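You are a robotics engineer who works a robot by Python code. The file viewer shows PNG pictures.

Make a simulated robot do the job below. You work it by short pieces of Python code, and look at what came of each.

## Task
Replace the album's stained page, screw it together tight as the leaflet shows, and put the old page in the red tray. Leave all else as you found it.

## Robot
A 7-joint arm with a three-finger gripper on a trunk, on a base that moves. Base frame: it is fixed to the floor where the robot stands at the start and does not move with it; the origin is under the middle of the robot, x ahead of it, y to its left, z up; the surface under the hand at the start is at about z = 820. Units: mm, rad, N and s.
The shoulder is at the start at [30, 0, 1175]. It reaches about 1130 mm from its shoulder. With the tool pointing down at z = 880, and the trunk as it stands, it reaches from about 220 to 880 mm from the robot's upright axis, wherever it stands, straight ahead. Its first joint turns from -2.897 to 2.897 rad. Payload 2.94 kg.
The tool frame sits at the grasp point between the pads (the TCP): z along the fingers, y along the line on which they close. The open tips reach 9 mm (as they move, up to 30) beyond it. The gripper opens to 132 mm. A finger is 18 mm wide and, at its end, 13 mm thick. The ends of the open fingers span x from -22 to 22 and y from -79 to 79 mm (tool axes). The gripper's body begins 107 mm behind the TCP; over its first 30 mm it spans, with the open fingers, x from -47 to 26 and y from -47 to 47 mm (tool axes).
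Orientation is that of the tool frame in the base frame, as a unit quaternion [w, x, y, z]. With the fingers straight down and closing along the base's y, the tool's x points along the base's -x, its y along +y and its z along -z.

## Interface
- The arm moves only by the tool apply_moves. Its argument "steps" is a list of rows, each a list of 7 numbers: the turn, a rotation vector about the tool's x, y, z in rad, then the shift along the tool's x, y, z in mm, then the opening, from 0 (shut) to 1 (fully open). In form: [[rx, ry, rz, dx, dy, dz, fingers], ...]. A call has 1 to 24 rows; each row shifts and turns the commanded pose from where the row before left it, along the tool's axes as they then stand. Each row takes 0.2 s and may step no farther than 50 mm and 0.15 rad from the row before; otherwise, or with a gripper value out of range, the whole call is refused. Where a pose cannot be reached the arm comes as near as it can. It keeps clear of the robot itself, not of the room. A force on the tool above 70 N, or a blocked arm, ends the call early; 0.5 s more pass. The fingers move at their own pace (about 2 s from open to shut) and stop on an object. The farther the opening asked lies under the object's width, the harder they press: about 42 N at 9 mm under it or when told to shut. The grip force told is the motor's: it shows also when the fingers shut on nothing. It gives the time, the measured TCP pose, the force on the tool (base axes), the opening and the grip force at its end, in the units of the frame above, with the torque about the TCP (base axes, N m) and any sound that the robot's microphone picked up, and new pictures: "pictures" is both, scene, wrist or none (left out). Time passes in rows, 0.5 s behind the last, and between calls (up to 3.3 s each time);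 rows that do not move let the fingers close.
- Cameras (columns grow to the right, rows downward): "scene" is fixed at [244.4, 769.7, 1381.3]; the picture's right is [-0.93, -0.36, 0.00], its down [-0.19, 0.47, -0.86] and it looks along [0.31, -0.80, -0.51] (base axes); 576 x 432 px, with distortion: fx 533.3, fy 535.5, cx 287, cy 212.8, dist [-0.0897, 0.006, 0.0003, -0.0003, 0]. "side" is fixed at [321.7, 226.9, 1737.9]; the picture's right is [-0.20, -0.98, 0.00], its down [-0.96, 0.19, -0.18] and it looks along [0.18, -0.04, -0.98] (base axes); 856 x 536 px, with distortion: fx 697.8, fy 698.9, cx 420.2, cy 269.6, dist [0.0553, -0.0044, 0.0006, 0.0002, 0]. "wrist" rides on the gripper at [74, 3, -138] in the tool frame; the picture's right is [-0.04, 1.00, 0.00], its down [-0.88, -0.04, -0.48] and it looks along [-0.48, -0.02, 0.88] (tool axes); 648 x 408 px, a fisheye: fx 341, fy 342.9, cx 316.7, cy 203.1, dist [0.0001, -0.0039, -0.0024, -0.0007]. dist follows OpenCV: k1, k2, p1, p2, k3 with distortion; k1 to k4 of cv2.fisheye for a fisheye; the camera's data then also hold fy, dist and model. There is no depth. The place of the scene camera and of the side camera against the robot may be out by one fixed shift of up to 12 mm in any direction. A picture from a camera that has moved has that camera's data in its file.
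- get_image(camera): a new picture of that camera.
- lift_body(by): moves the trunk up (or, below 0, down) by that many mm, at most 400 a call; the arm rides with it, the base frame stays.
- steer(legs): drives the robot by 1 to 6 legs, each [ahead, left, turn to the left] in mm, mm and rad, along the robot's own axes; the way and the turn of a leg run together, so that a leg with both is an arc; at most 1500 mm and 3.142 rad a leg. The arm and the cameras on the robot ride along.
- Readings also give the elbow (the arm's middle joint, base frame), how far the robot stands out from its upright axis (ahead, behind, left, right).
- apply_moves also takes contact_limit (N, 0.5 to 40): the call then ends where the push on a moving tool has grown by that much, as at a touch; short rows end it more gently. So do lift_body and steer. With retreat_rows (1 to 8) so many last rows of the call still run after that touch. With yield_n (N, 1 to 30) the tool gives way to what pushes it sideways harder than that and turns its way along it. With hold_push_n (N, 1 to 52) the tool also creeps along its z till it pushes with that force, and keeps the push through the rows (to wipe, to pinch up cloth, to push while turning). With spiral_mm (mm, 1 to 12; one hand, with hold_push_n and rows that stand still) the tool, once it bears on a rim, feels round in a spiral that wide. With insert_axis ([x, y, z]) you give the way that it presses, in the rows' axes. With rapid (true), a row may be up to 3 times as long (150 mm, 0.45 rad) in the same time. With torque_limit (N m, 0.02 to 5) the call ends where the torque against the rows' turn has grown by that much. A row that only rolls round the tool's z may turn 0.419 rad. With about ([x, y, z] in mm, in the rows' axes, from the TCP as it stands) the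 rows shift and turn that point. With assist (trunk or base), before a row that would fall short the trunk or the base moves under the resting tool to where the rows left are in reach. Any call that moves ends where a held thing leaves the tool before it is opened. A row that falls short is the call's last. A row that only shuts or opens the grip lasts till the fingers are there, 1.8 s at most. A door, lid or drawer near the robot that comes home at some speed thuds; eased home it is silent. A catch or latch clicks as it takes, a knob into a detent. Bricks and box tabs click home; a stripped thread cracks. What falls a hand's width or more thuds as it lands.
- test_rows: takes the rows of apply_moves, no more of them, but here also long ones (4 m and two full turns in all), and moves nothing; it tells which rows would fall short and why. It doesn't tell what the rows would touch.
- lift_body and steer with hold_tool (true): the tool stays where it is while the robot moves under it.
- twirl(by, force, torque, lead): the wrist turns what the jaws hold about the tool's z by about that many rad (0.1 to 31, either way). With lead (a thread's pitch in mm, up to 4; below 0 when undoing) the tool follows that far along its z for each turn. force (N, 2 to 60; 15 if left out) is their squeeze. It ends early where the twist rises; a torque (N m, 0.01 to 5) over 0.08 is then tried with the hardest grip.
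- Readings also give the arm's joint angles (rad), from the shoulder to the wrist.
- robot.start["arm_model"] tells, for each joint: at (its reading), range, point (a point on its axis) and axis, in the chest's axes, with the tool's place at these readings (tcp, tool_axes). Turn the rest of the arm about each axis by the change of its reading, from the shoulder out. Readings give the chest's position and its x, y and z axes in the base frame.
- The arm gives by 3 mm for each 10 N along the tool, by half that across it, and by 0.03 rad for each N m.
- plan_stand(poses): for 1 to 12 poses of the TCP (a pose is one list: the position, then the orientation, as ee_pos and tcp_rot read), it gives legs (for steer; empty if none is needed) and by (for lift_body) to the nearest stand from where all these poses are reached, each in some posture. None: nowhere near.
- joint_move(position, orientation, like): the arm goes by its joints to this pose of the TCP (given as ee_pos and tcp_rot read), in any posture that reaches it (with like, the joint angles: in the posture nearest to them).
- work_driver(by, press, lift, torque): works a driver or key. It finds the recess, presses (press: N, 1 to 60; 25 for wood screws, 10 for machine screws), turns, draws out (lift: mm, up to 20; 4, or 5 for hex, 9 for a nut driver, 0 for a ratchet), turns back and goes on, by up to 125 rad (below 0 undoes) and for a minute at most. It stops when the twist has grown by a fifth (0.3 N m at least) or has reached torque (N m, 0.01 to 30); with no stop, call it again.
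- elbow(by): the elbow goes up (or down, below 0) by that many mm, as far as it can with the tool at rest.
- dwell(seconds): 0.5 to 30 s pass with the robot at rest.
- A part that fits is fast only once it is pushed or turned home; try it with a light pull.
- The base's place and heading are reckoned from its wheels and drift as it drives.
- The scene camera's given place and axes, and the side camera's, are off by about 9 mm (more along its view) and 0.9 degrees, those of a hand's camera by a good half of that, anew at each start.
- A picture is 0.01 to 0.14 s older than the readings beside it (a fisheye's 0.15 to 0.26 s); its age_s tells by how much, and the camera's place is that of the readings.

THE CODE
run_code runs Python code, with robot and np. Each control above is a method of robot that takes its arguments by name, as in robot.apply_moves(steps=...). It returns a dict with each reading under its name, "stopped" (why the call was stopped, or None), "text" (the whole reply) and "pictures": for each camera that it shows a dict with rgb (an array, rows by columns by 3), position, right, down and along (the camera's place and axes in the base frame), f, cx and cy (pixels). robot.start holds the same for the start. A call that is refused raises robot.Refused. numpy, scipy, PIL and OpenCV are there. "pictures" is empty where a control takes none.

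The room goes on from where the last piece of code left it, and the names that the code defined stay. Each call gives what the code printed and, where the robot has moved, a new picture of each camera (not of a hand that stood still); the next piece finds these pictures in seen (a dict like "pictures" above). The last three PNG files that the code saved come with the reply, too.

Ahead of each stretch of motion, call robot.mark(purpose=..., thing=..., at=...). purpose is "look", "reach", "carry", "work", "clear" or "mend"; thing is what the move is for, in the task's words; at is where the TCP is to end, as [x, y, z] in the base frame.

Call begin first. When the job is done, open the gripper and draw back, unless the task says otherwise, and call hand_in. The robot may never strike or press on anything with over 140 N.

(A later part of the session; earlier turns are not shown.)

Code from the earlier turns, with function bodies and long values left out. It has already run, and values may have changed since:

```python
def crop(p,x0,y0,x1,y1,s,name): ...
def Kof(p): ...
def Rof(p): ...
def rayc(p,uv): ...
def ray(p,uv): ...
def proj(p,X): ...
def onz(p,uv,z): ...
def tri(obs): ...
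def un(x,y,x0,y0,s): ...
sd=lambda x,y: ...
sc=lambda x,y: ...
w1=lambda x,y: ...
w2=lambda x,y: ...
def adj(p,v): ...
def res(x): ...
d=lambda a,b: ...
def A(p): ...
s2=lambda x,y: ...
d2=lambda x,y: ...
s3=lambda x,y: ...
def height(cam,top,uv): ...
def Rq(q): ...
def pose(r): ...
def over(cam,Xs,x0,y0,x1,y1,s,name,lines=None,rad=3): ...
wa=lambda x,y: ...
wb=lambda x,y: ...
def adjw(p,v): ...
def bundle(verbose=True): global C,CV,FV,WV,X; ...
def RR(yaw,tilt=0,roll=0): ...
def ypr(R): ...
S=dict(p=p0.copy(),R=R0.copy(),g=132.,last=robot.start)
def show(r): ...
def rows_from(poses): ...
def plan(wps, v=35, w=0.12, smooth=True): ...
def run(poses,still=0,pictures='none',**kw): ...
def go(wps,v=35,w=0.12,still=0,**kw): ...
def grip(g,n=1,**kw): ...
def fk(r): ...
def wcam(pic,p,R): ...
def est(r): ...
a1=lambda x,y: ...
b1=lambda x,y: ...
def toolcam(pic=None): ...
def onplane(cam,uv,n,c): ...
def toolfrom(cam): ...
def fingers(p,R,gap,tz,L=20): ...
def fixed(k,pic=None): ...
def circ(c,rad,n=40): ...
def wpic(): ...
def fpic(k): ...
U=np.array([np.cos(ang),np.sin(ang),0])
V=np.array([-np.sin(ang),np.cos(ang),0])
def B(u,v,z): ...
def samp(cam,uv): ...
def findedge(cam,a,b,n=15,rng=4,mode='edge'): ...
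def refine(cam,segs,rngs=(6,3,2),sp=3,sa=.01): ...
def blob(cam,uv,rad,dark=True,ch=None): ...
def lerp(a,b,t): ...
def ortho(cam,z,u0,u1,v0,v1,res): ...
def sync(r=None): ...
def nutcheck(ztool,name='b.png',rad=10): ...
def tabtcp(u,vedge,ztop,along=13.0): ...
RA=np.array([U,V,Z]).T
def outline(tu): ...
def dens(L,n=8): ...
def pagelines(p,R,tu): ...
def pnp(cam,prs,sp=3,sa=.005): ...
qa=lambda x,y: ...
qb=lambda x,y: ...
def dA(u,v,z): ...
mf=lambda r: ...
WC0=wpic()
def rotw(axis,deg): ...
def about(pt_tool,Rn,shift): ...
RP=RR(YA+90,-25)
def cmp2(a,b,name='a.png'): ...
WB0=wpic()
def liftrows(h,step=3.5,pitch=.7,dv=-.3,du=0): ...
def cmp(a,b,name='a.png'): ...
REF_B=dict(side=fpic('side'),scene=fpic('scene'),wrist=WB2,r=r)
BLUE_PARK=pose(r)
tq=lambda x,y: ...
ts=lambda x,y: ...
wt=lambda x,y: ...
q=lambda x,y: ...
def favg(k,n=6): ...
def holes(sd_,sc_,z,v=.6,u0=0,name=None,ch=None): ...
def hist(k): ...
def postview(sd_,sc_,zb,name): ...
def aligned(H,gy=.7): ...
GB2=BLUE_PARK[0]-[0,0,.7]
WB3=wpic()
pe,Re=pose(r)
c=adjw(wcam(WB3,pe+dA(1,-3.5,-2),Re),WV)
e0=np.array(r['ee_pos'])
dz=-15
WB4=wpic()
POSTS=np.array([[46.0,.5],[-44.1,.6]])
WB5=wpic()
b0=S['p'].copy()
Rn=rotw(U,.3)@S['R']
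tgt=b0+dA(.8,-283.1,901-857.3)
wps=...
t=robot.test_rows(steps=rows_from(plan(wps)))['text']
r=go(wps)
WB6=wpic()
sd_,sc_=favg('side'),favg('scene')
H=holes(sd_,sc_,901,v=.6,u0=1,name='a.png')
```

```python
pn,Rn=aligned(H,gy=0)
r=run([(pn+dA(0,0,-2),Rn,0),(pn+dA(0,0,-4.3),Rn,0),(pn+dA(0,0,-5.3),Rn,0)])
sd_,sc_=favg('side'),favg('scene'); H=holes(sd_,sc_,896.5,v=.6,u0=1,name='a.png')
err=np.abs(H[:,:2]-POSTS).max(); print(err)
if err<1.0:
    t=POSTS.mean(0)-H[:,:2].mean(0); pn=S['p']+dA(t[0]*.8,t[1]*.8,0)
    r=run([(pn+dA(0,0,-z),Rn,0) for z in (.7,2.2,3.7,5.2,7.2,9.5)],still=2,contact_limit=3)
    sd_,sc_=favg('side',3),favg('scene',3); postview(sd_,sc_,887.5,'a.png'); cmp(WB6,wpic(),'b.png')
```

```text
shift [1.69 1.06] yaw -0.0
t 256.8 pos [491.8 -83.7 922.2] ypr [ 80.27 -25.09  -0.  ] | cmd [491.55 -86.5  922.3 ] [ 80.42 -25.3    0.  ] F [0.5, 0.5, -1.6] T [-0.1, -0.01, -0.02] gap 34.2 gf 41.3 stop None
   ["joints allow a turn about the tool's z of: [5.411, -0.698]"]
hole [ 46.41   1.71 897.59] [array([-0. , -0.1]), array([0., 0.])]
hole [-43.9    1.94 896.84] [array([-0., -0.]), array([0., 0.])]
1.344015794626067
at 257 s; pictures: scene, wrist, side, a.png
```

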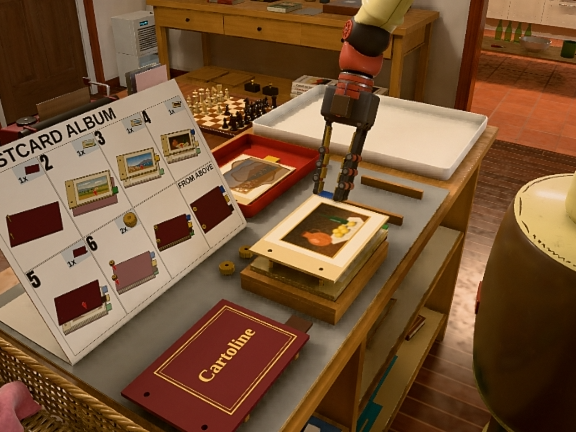

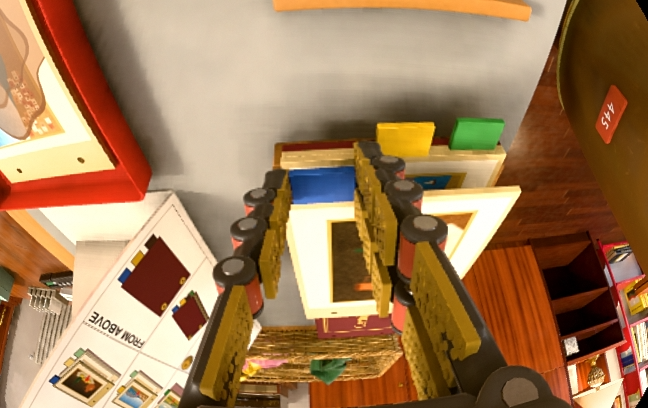

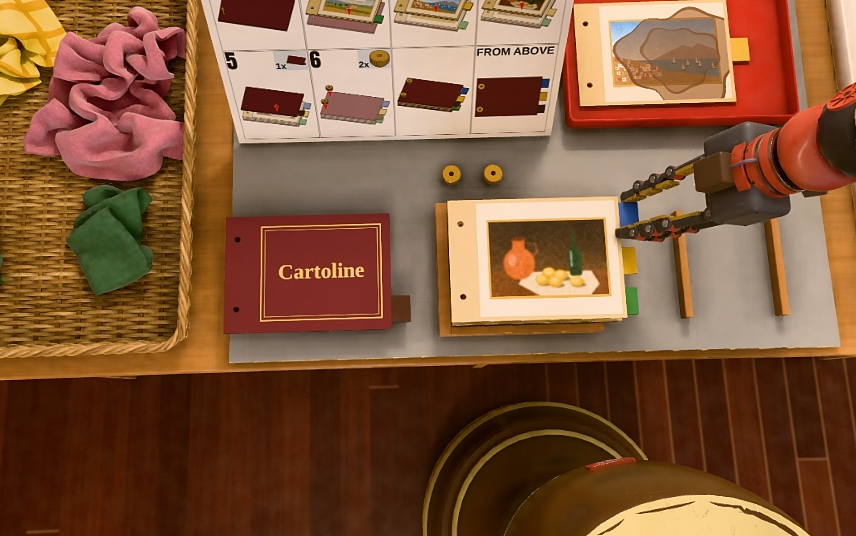

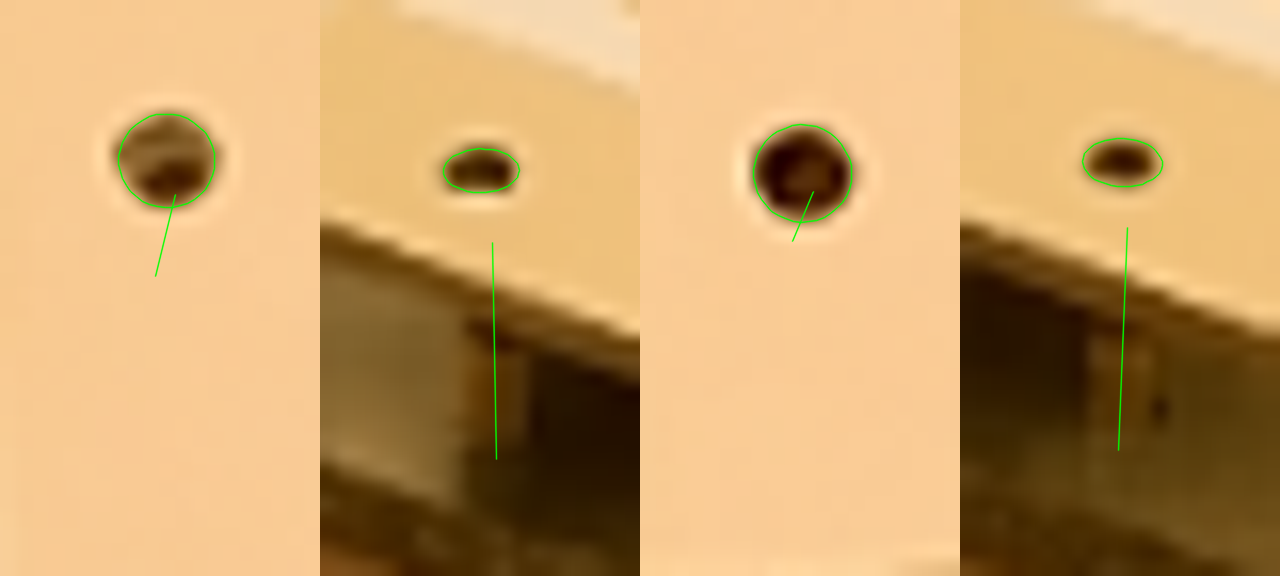

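```python
pn=S['p']+dA(-.1,-.7,0)
r=run([(pn+dA(0,0,-z),Rn,0) for z in (.7,2.2,3.7,5.2,7.5,10)],still=2,contact_limit=3)
sd_,sc_=favg('side',3),favg('scene',3); postview(sd_,sc_,887.2,'a.png'); cmp(WB6,wpic(),'b.png')
```

```text
t 258.5 pos [491.1 -83.2 911.7] ypr [ 80.34 -25.16   0.09] | cmd [491.33 -87.18 912.3 ] [ 80.42 -25.3    0.  ] F [0.5, -0.7, -1.6] T [-0.11, 0.02, 0.02] gap 34.2 gf 41.5 stop None
   ['mean force: [0.09, -0.55, -1.01]', "joints allow a turn about the tool's z of: [5.411, -0.698]"]
at 259 s; pictures: scene, wrist, side, a.png, b.png
```

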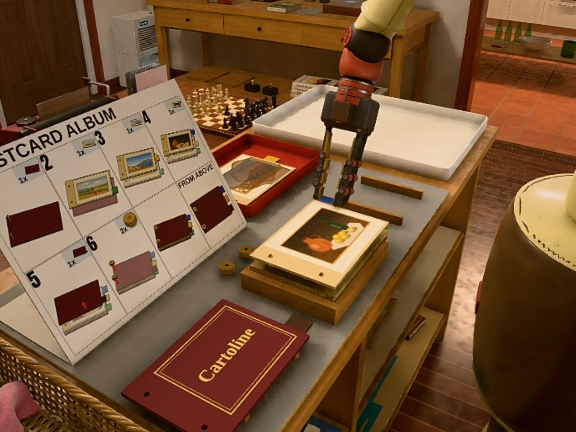

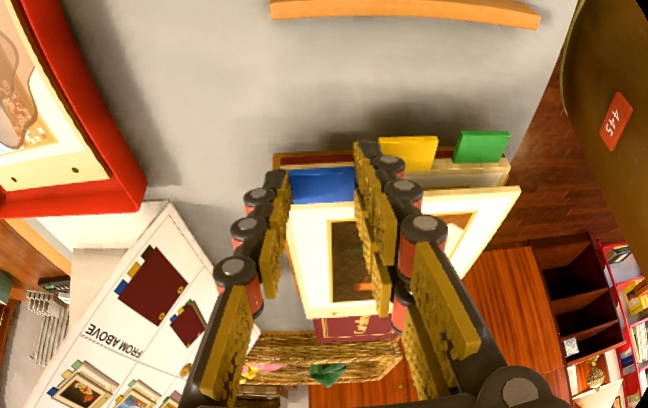

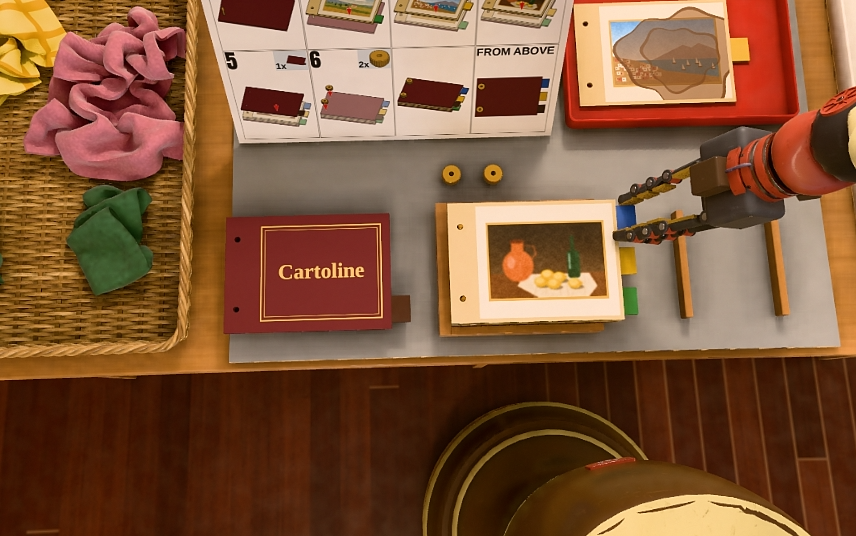

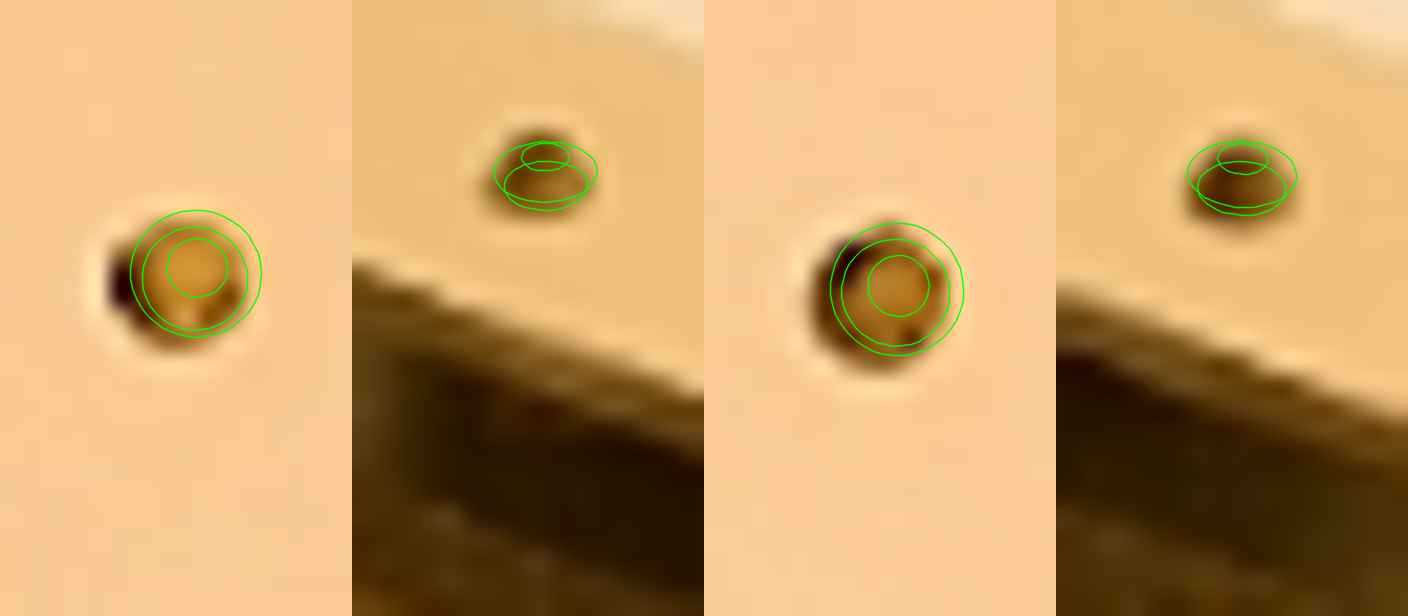

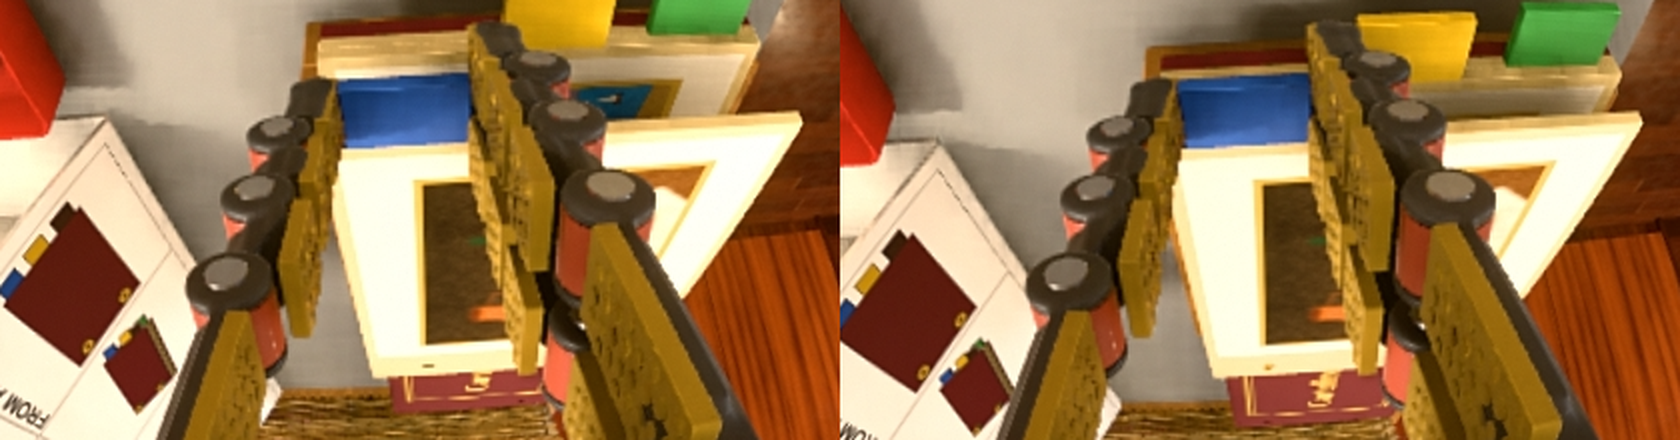

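```python
pn=S['p']+dA(0,-.3,0)
r=run([(pn+dA(0,0,-z),Rn,0) for z in (3,7,10.5,12.5,14,15.3,16.6,18,19.3)],contact_limit=3)
sd_,sc_=favg('side',4),favg('scene',4); postview(sd_,sc_,871.7,'a.png'); cmp(WB0,wpic(),'b.png')
print('parked cover'); Hc=holes(sd_,sc_,851.3,v=285,u0=1.5)
```

```text
t 259.6 pos [490.9 -84.6 908.3] ypr [ 80.36 -25.08   0.02] | cmd [490.9 -84.6 908.3] [ 80.36 -25.08   0.02] F [-1.0, 0.3, -0.2] T [-0.12, -0.02, 0.01] gap 34.2 gf 42.4 stop stopped in row 3: the force on the tool changed by as much as was asked; the commanded pose now lies on the row's line, as far along as the tool got
   ["joints allow a turn about the tool's z of: [5.411, -0.698]", "stopped in row 3: the force on the tool changed by as much as was asked; the commanded pose now lies on the row's line, as far along as the tool got"]
parked cover
hole [ 45.43 286.22 852.75] [array([-0.1, -0.1]), array([0.2, 0. ])]
hole [-44.88 286.25 852.19] [array([-0.1, -0.2]), array([0.2, 0. ])]
at 260 s; pictures: scene, wrist, side, a.png, b.png
```

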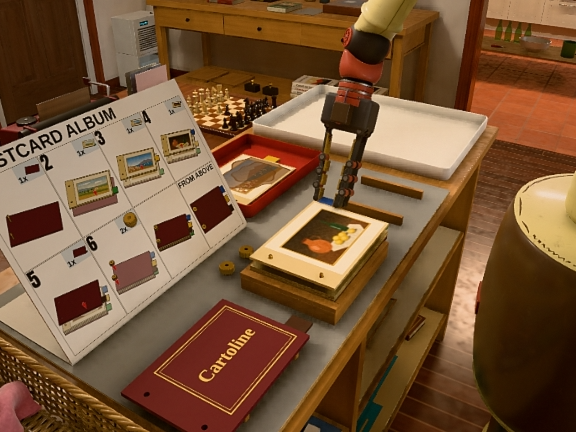

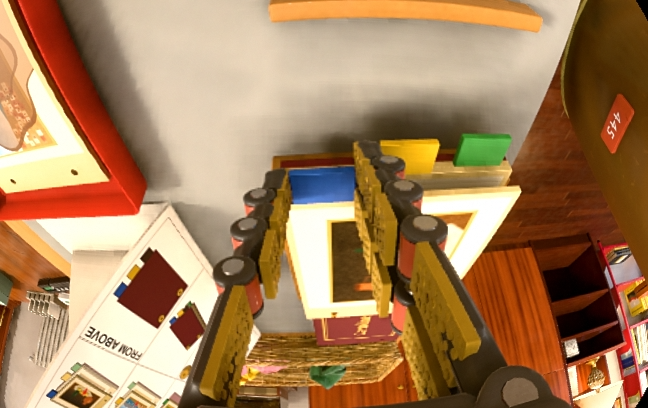

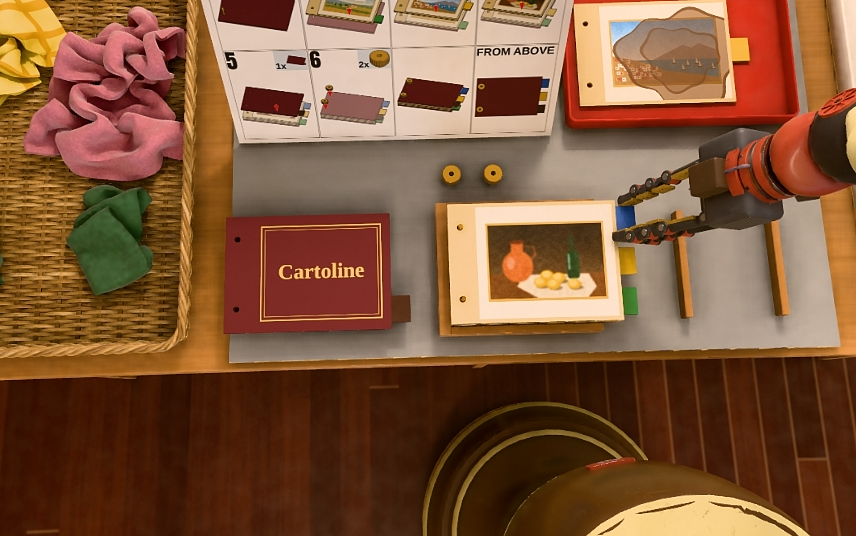

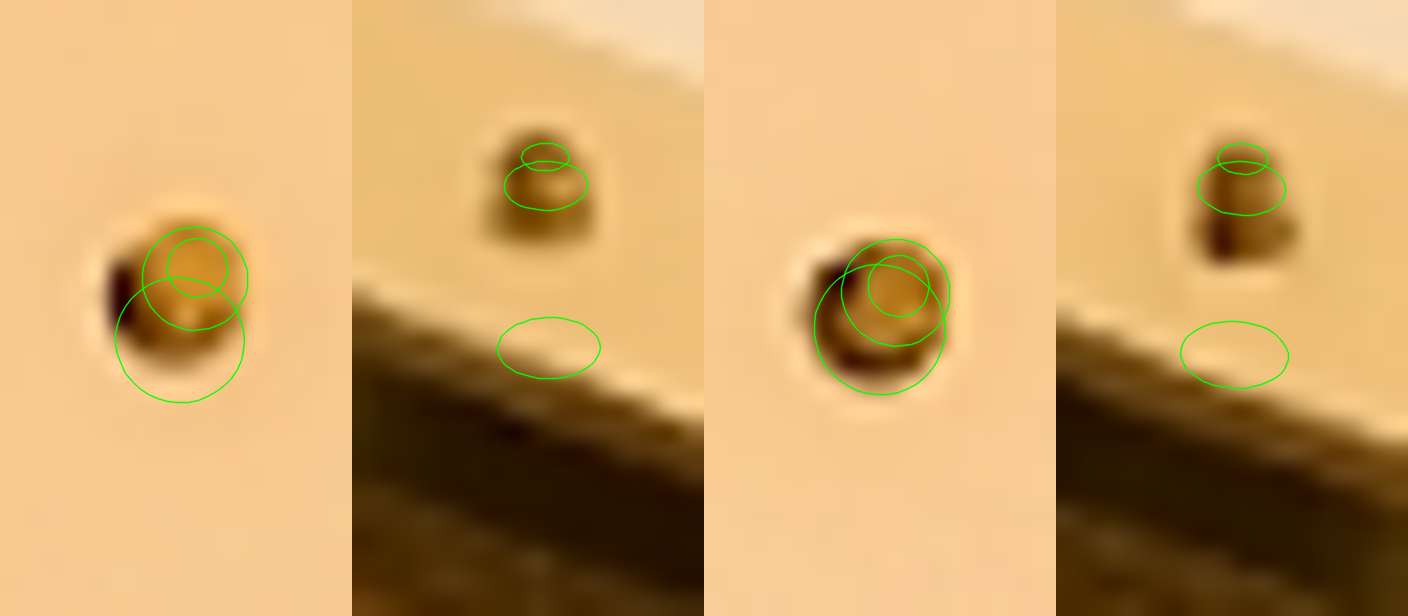

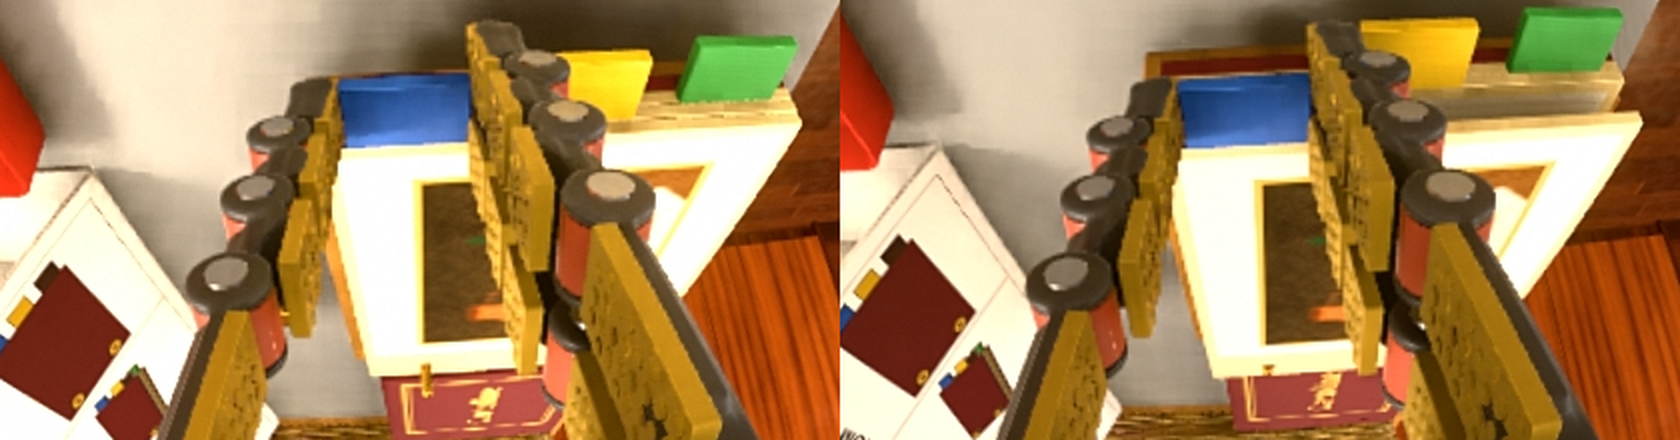

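```python
S['g']=0; pn=S['p']+dA(0,-.2,0)
r=run([(pn+dA(0,0,-z),S['R'],0) for z in (2,4.5,7,9,10.5,12,13.3,14.6)],contact_limit=3.5)
sd_,sc_=favg('side',4),favg('scene',4); postview(sd_,sc_,871.7,'a.png'); cmp(WB0,wpic(),'b.png')
```

```text
t 261.9 pos [491.6 -84.6 898.2] ypr [ 80.35 -25.22  -0.33] | cmd [491.6 -84.6 898.2] [ 80.35 -25.22  -0.33] F [0.0, -0.2, 0.0] T [-0.1, 0.01, -0.05] gap 34.2 gf 42.1 stop stopped in row 8: the force on the tool changed by as much as was asked; the commanded pose now lies on the row's line, as far along as the tool got
   ["joints allow a turn about the tool's z of: [5.411, -0.698]", "stopped in row 8: the force on the tool changed by as much as was asked; the commanded pose now lies on the row's line, as far along as the tool got"]
at 262 s; pictures: scene, wrist, side, a.png, b.png
```

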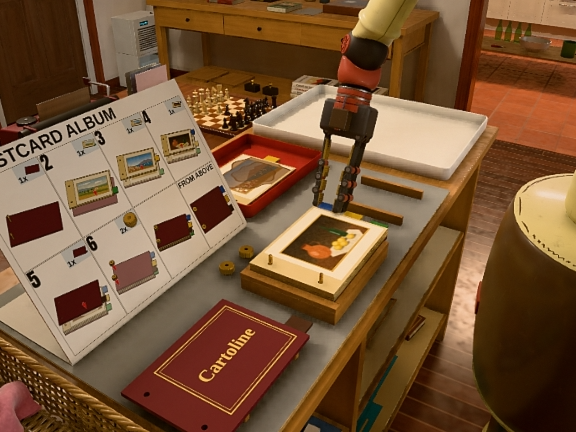

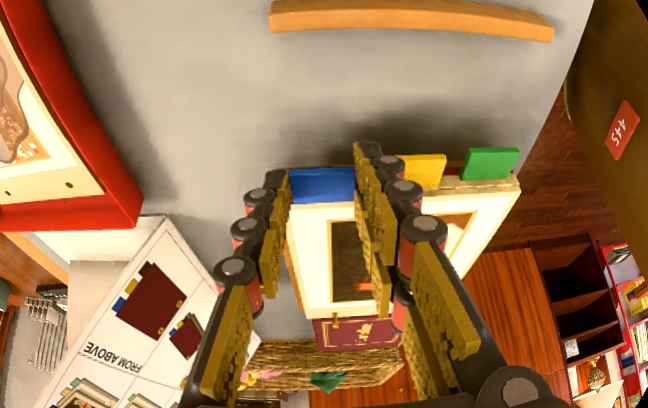

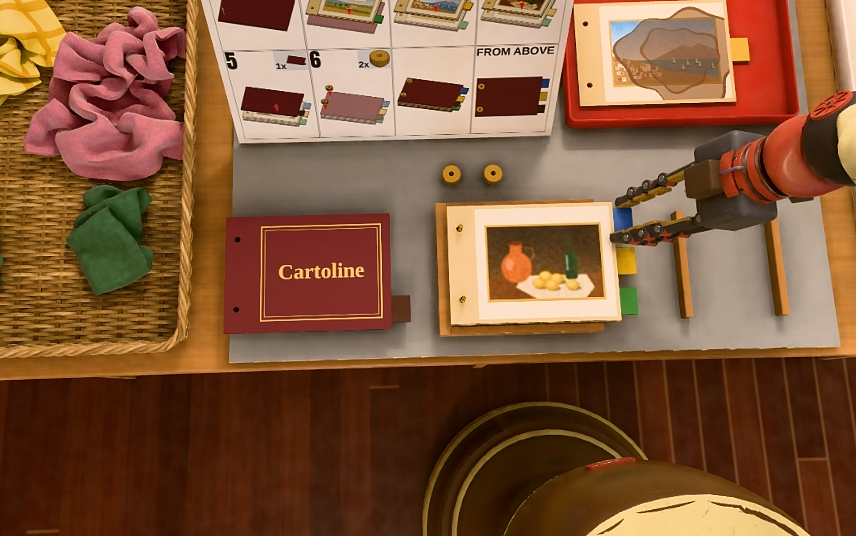

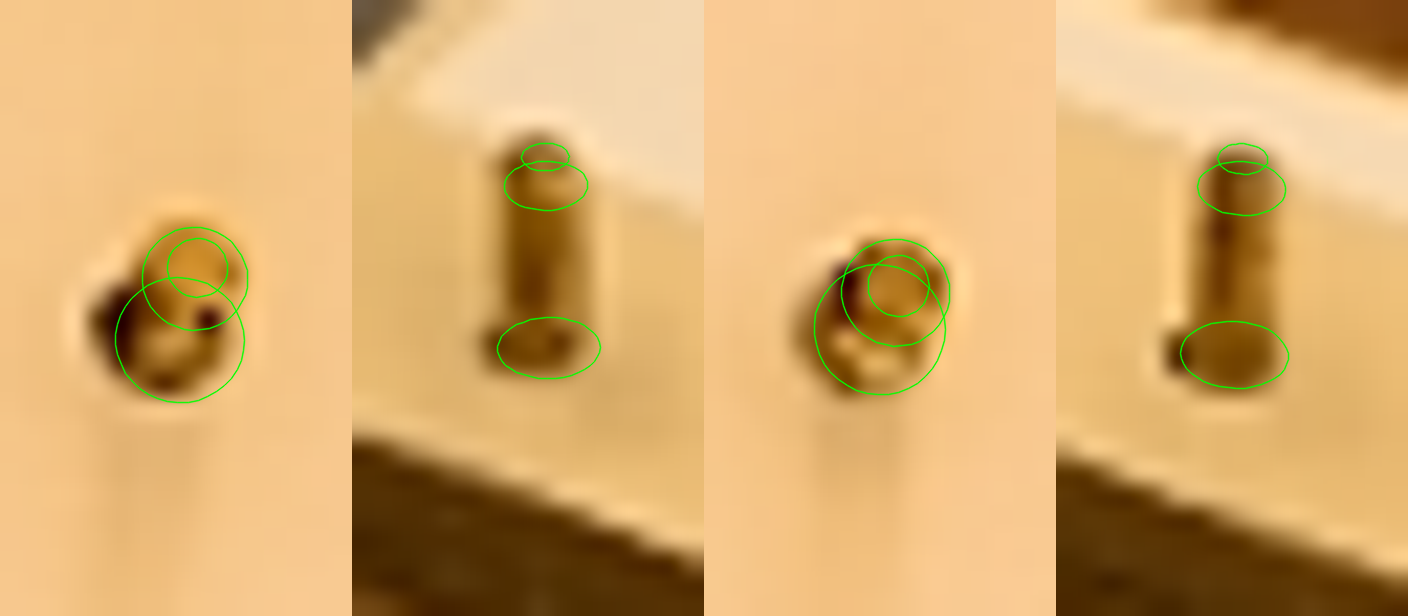

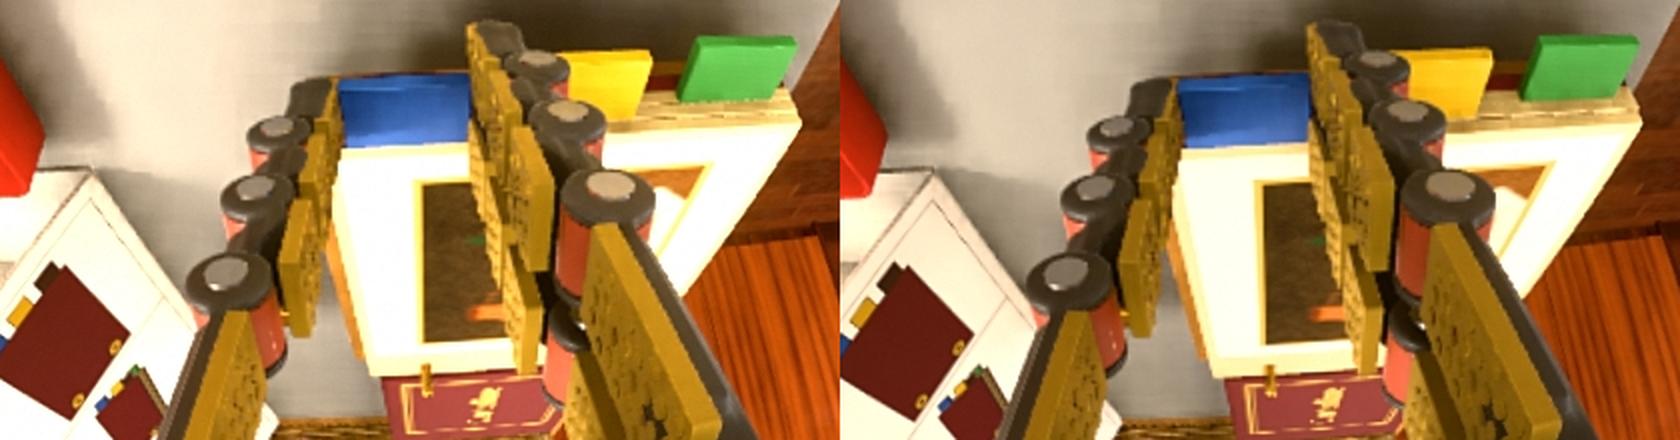

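```python
POSTS=np.array([[46.0,.9],[-44.1,.9]])
S['g']=0; b0=S['p'].copy(); GC2=B(-51,66.4,878.4)
wps=[(b0+dA(0,0,20),None,37.5,11),(b0+dA(-3,10,48),None,40,30),(GC2+dA(8,-25,72),RP,40),(GC2+[0,0,48],RP,40,25),(GC2+[0,0,14.5],RP,40,13)]
t=robot.test_rows(steps=rows_from(plan(wps)))['text']; print(t); assert 'every row' in t
robot.mark(purpose='clear',thing='blue-tab page',at=(b0+dA(-3,10,48)).tolist())
grip(37.5)
robot.mark(purpose='reach',thing="album's front cover, by its tab",at=GC2.tolist())
r=go(wps); print(A(np.array(r['ee_pos'])))
WC4=wpic(); pe,Re=pose(r)
c=adjw(wcam(WC4,pe+dA(1,-3.5,-2),Re),WV)
over(c,None,100,40,420,330,4,'a.png',lines=pagelines(B(.3,286.2,852),RA,-50));
```

```text
every row is in reach
t 262.6 pos [491.2 -84.7 898. ] ypr [ 80.23 -25.41  -0.21] | cmd [491.6 -84.6 898.2] [ 80.35 -25.22  -0.33] F [0.5, -0.2, 0.7] T [0.05, 0.01, 0.03] gap 36.8 gf 0.2 stop None
   ['mean force: [0.46, -0.22, 0.84]', "joints allow a turn about the tool's z of: [5.411, -0.698]"]
t 266.9 pos [441.1 211.6 892.2] ypr [ 80.27 -25.03   0.42] | cmd [439.74 211.69 892.9 ] [ 80.42 -25.     0.  ] F [-0.8, -0.5, -0.3] T [0.03, 0.01, 0.03] gap 39.9 gf 0.0 stop None
   ["joints allow a turn about the tool's z of: [5.585, -1.222]"]
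[-49.64  66.53 892.2 ]
at 267 s; pictures: scene, wrist, side, a.png
```

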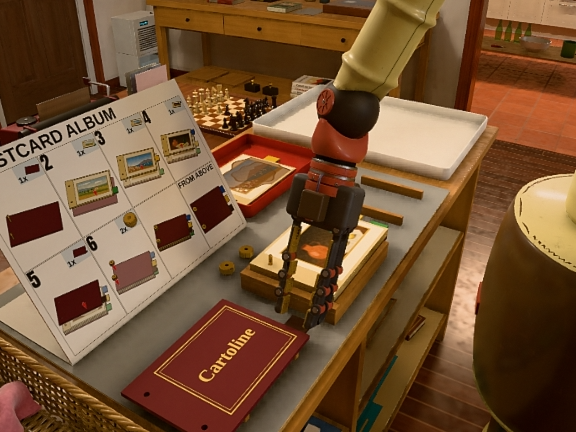

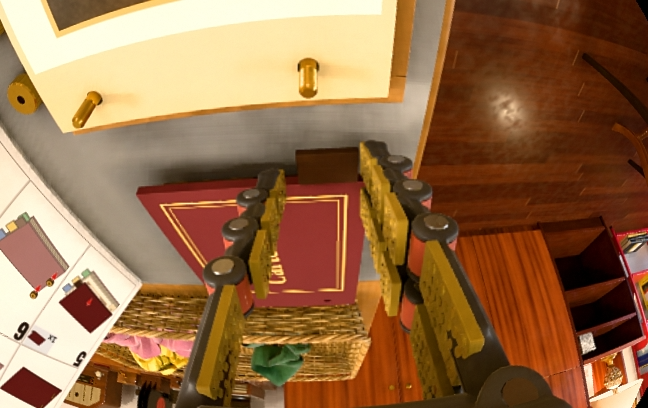

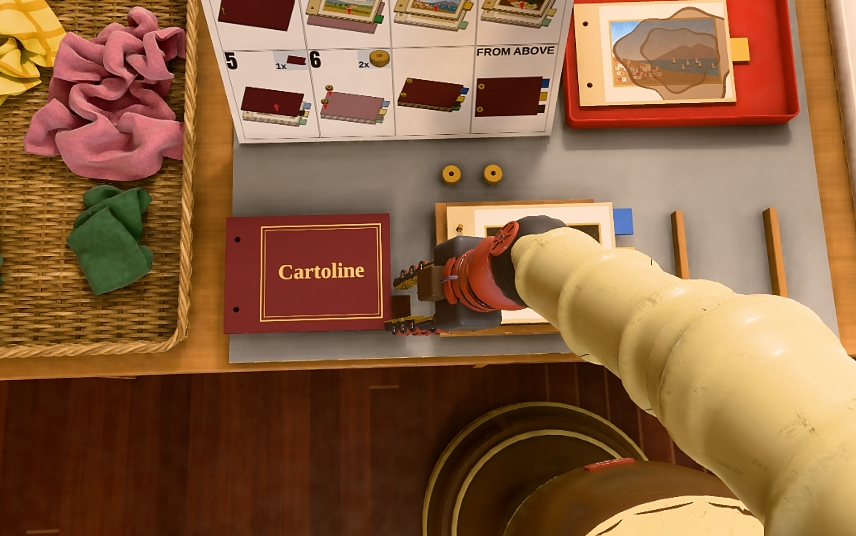

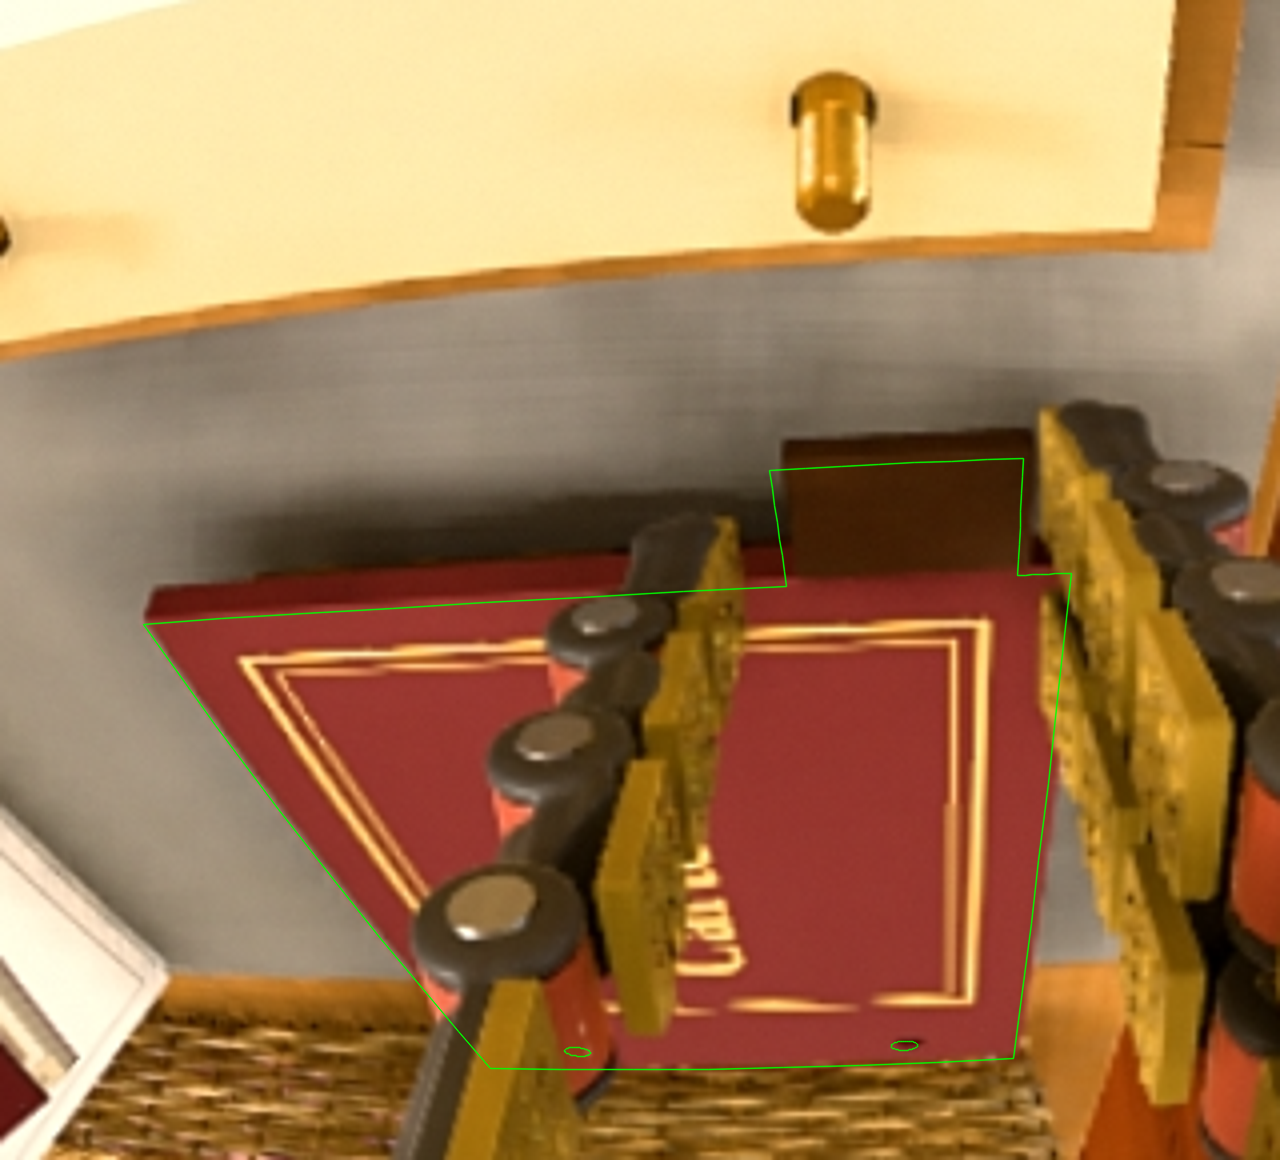

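```python
b0=S['p'].copy(); Rn=rotw(V,0)@S['R']; e0=np.array(r['ee_pos']); dz=-14.6
r=run([(b0+dA(-2.2,.7,z),Rn,40) for z in (-1,-5,-9.5,dz+1.5,dz)],still=2,contact_limit=3.5)
print(A(np.array(r['ee_pos']))-A(e0))
WC5=wpic(); cmp2(WC0,WC5); cmp(WC0,WC5,'b.png')
```

```text
t 268.6 pos [439.5 213.3 878.6] ypr [ 80.18 -25.05   0.4 ] | cmd [439.5 213.3 878.6] [ 80.18 -25.05   0.4 ] F [0.7, -0.3, -0.4] T [-0.03, 0.02, 0.01] gap 39.9 gf 0.1 stop stopped in row 6: the force on the tool changed by as much as was asked; the commanded pose now lies on the row's line, as far along as the tool got
   ["joints allow a turn about the tool's z of: [5.76, -1.222]", "stopped in row 6: the force on the tool changed by as much as was asked; the commanded pose now lies on the row's line, as far along as the tool got"]
[ -1.86   1.41 -13.6 ]
at 269 s; pictures: scene, wrist, side, a.png, b.png
```

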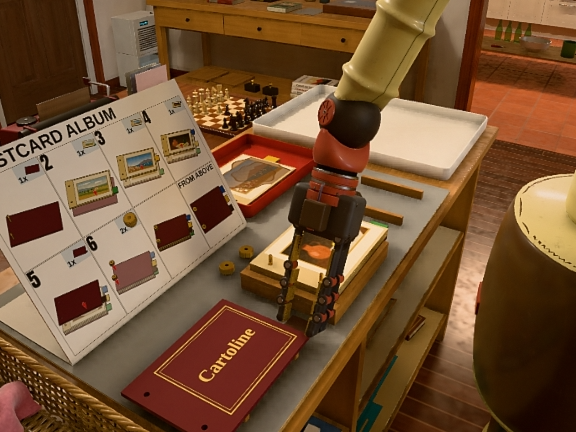

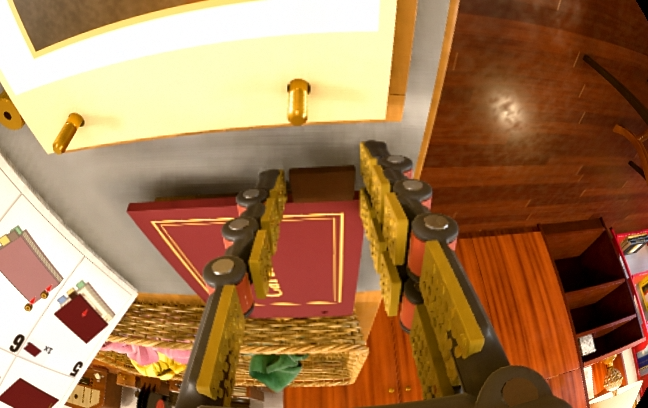

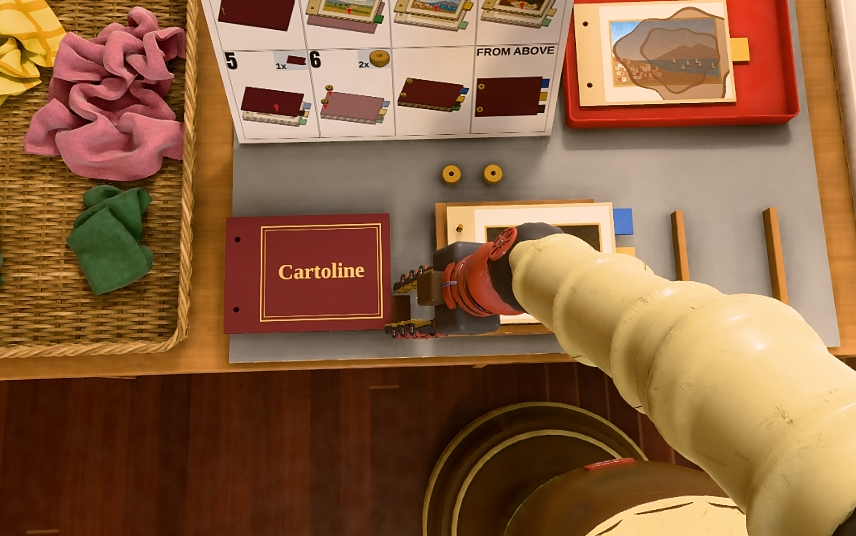

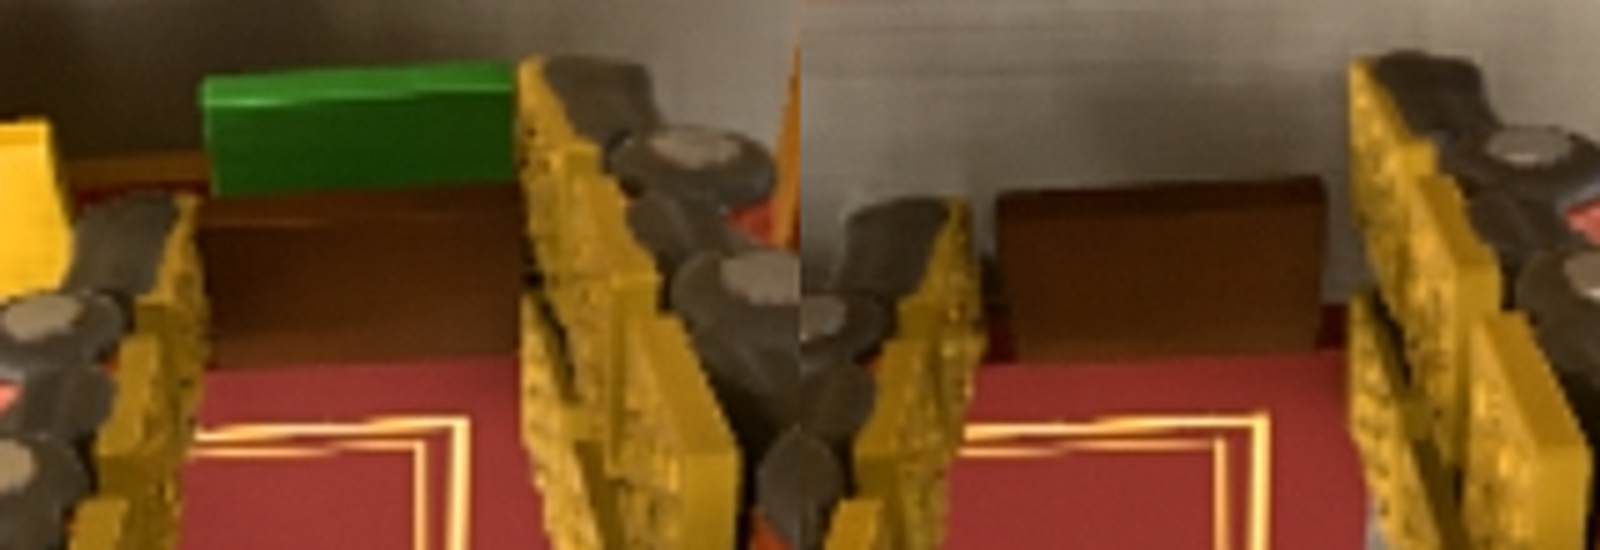

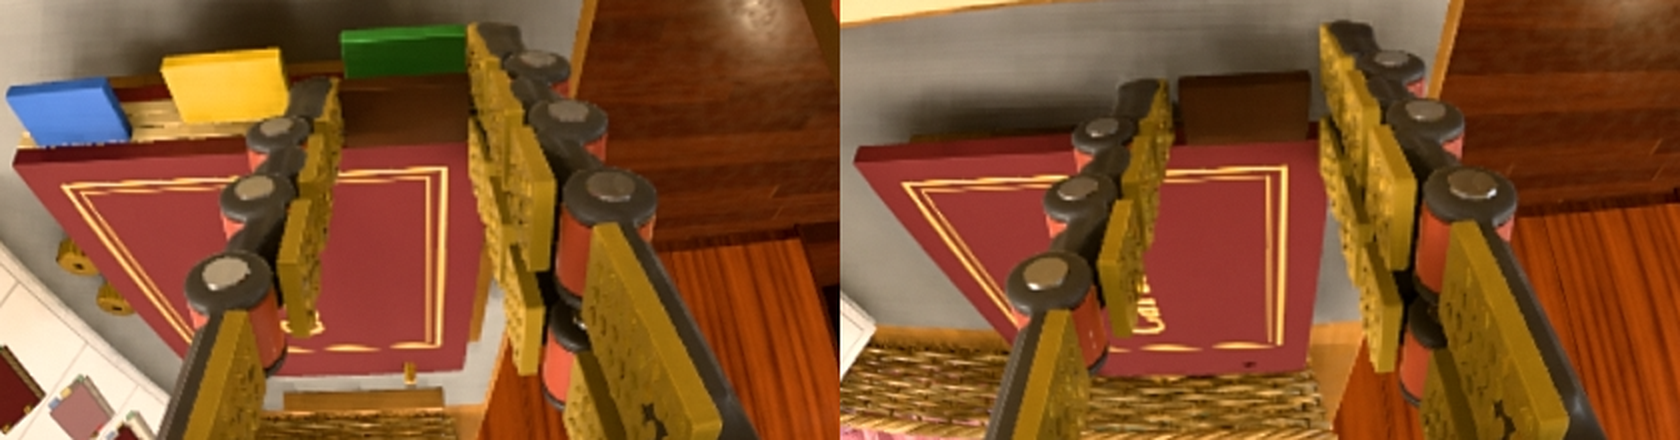

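```python
r=run([(S['p']+dA(0,-.5,0),S['R'],0)],still=3)
WC6=wpic()
assert 32<r['finger_gap']<35
b0=S['p'].copy(); Rn=rotw(U,.5)@S['R']
tgt=b0+dA(1.2,-284.8,904-852.4)
wps=[(b0+dA(0,0,14),Rn,0,6),(b0+dA(0,-8,56),None,0,14),(b0+dA(0,-50,71),None,0,24),(tgt+dA(0,30,12),None,0,30),(tgt,None,0,14)]
t=robot.test_rows(steps=rows_from(plan(wps)))['text']; print(t,len(plan(wps))); assert 'every row' in t
robot.mark(purpose='carry',thing="album's front cover, onto the posts",at=(tgt-[0,0,25]).tolist())
r=go(wps)
WC7=wpic(); cmp(WC6,WC7,'b.png')
sd_,sc_=favg('side'),favg('scene'); H=holes(sd_,sc_,904,v=.9,u0=1,name='a.png')
over(sc_,None,230,170,420,330,6,'c.png',lines=pagelines(B(*H.mean(0)),RA,-50));
```

```text
t 270.1 pos [439.5 212.2 878.1] ypr [ 80.18 -25.05   0.4 ] | cmd [439.42 212.81 878.6 ] [ 80.18 -25.05   0.4 ] F [-0.5, 0.3, 0.3] T [-0.01, -0.03, 0.01] gap 33.7 gf 41.6 stop None
   ['mean force: [0.01, -0.05, -0.04]', "joints allow a turn about the tool's z of: [5.76, -1.222]"]
every row is in reach 18
t 274.8 pos [393.3 -70.1 929.6] ypr [ 80.18 -25.51   0.02] | cmd [393.2  -68.22 930.2 ] [ 80.18 -25.55   0.4 ] F [0.5, 0.4, -1.0] T [-0.15, 0.11, 0.02] gap 33.7 gf 42.4 stop None
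   ["joints allow a turn about the tool's z of: [5.585, -0.698]"]
hole [ 47.8   -2.09 902.99] [array([0.1, 0.3]), array([-0.2, -0. ])]
hole [-43.67  -1.11 903.82] [array([-0. , -0.1]), array([0.1, 0. ])]
at 275 s; pictures: scene, wrist, side, b.png, a.png, c.png
```

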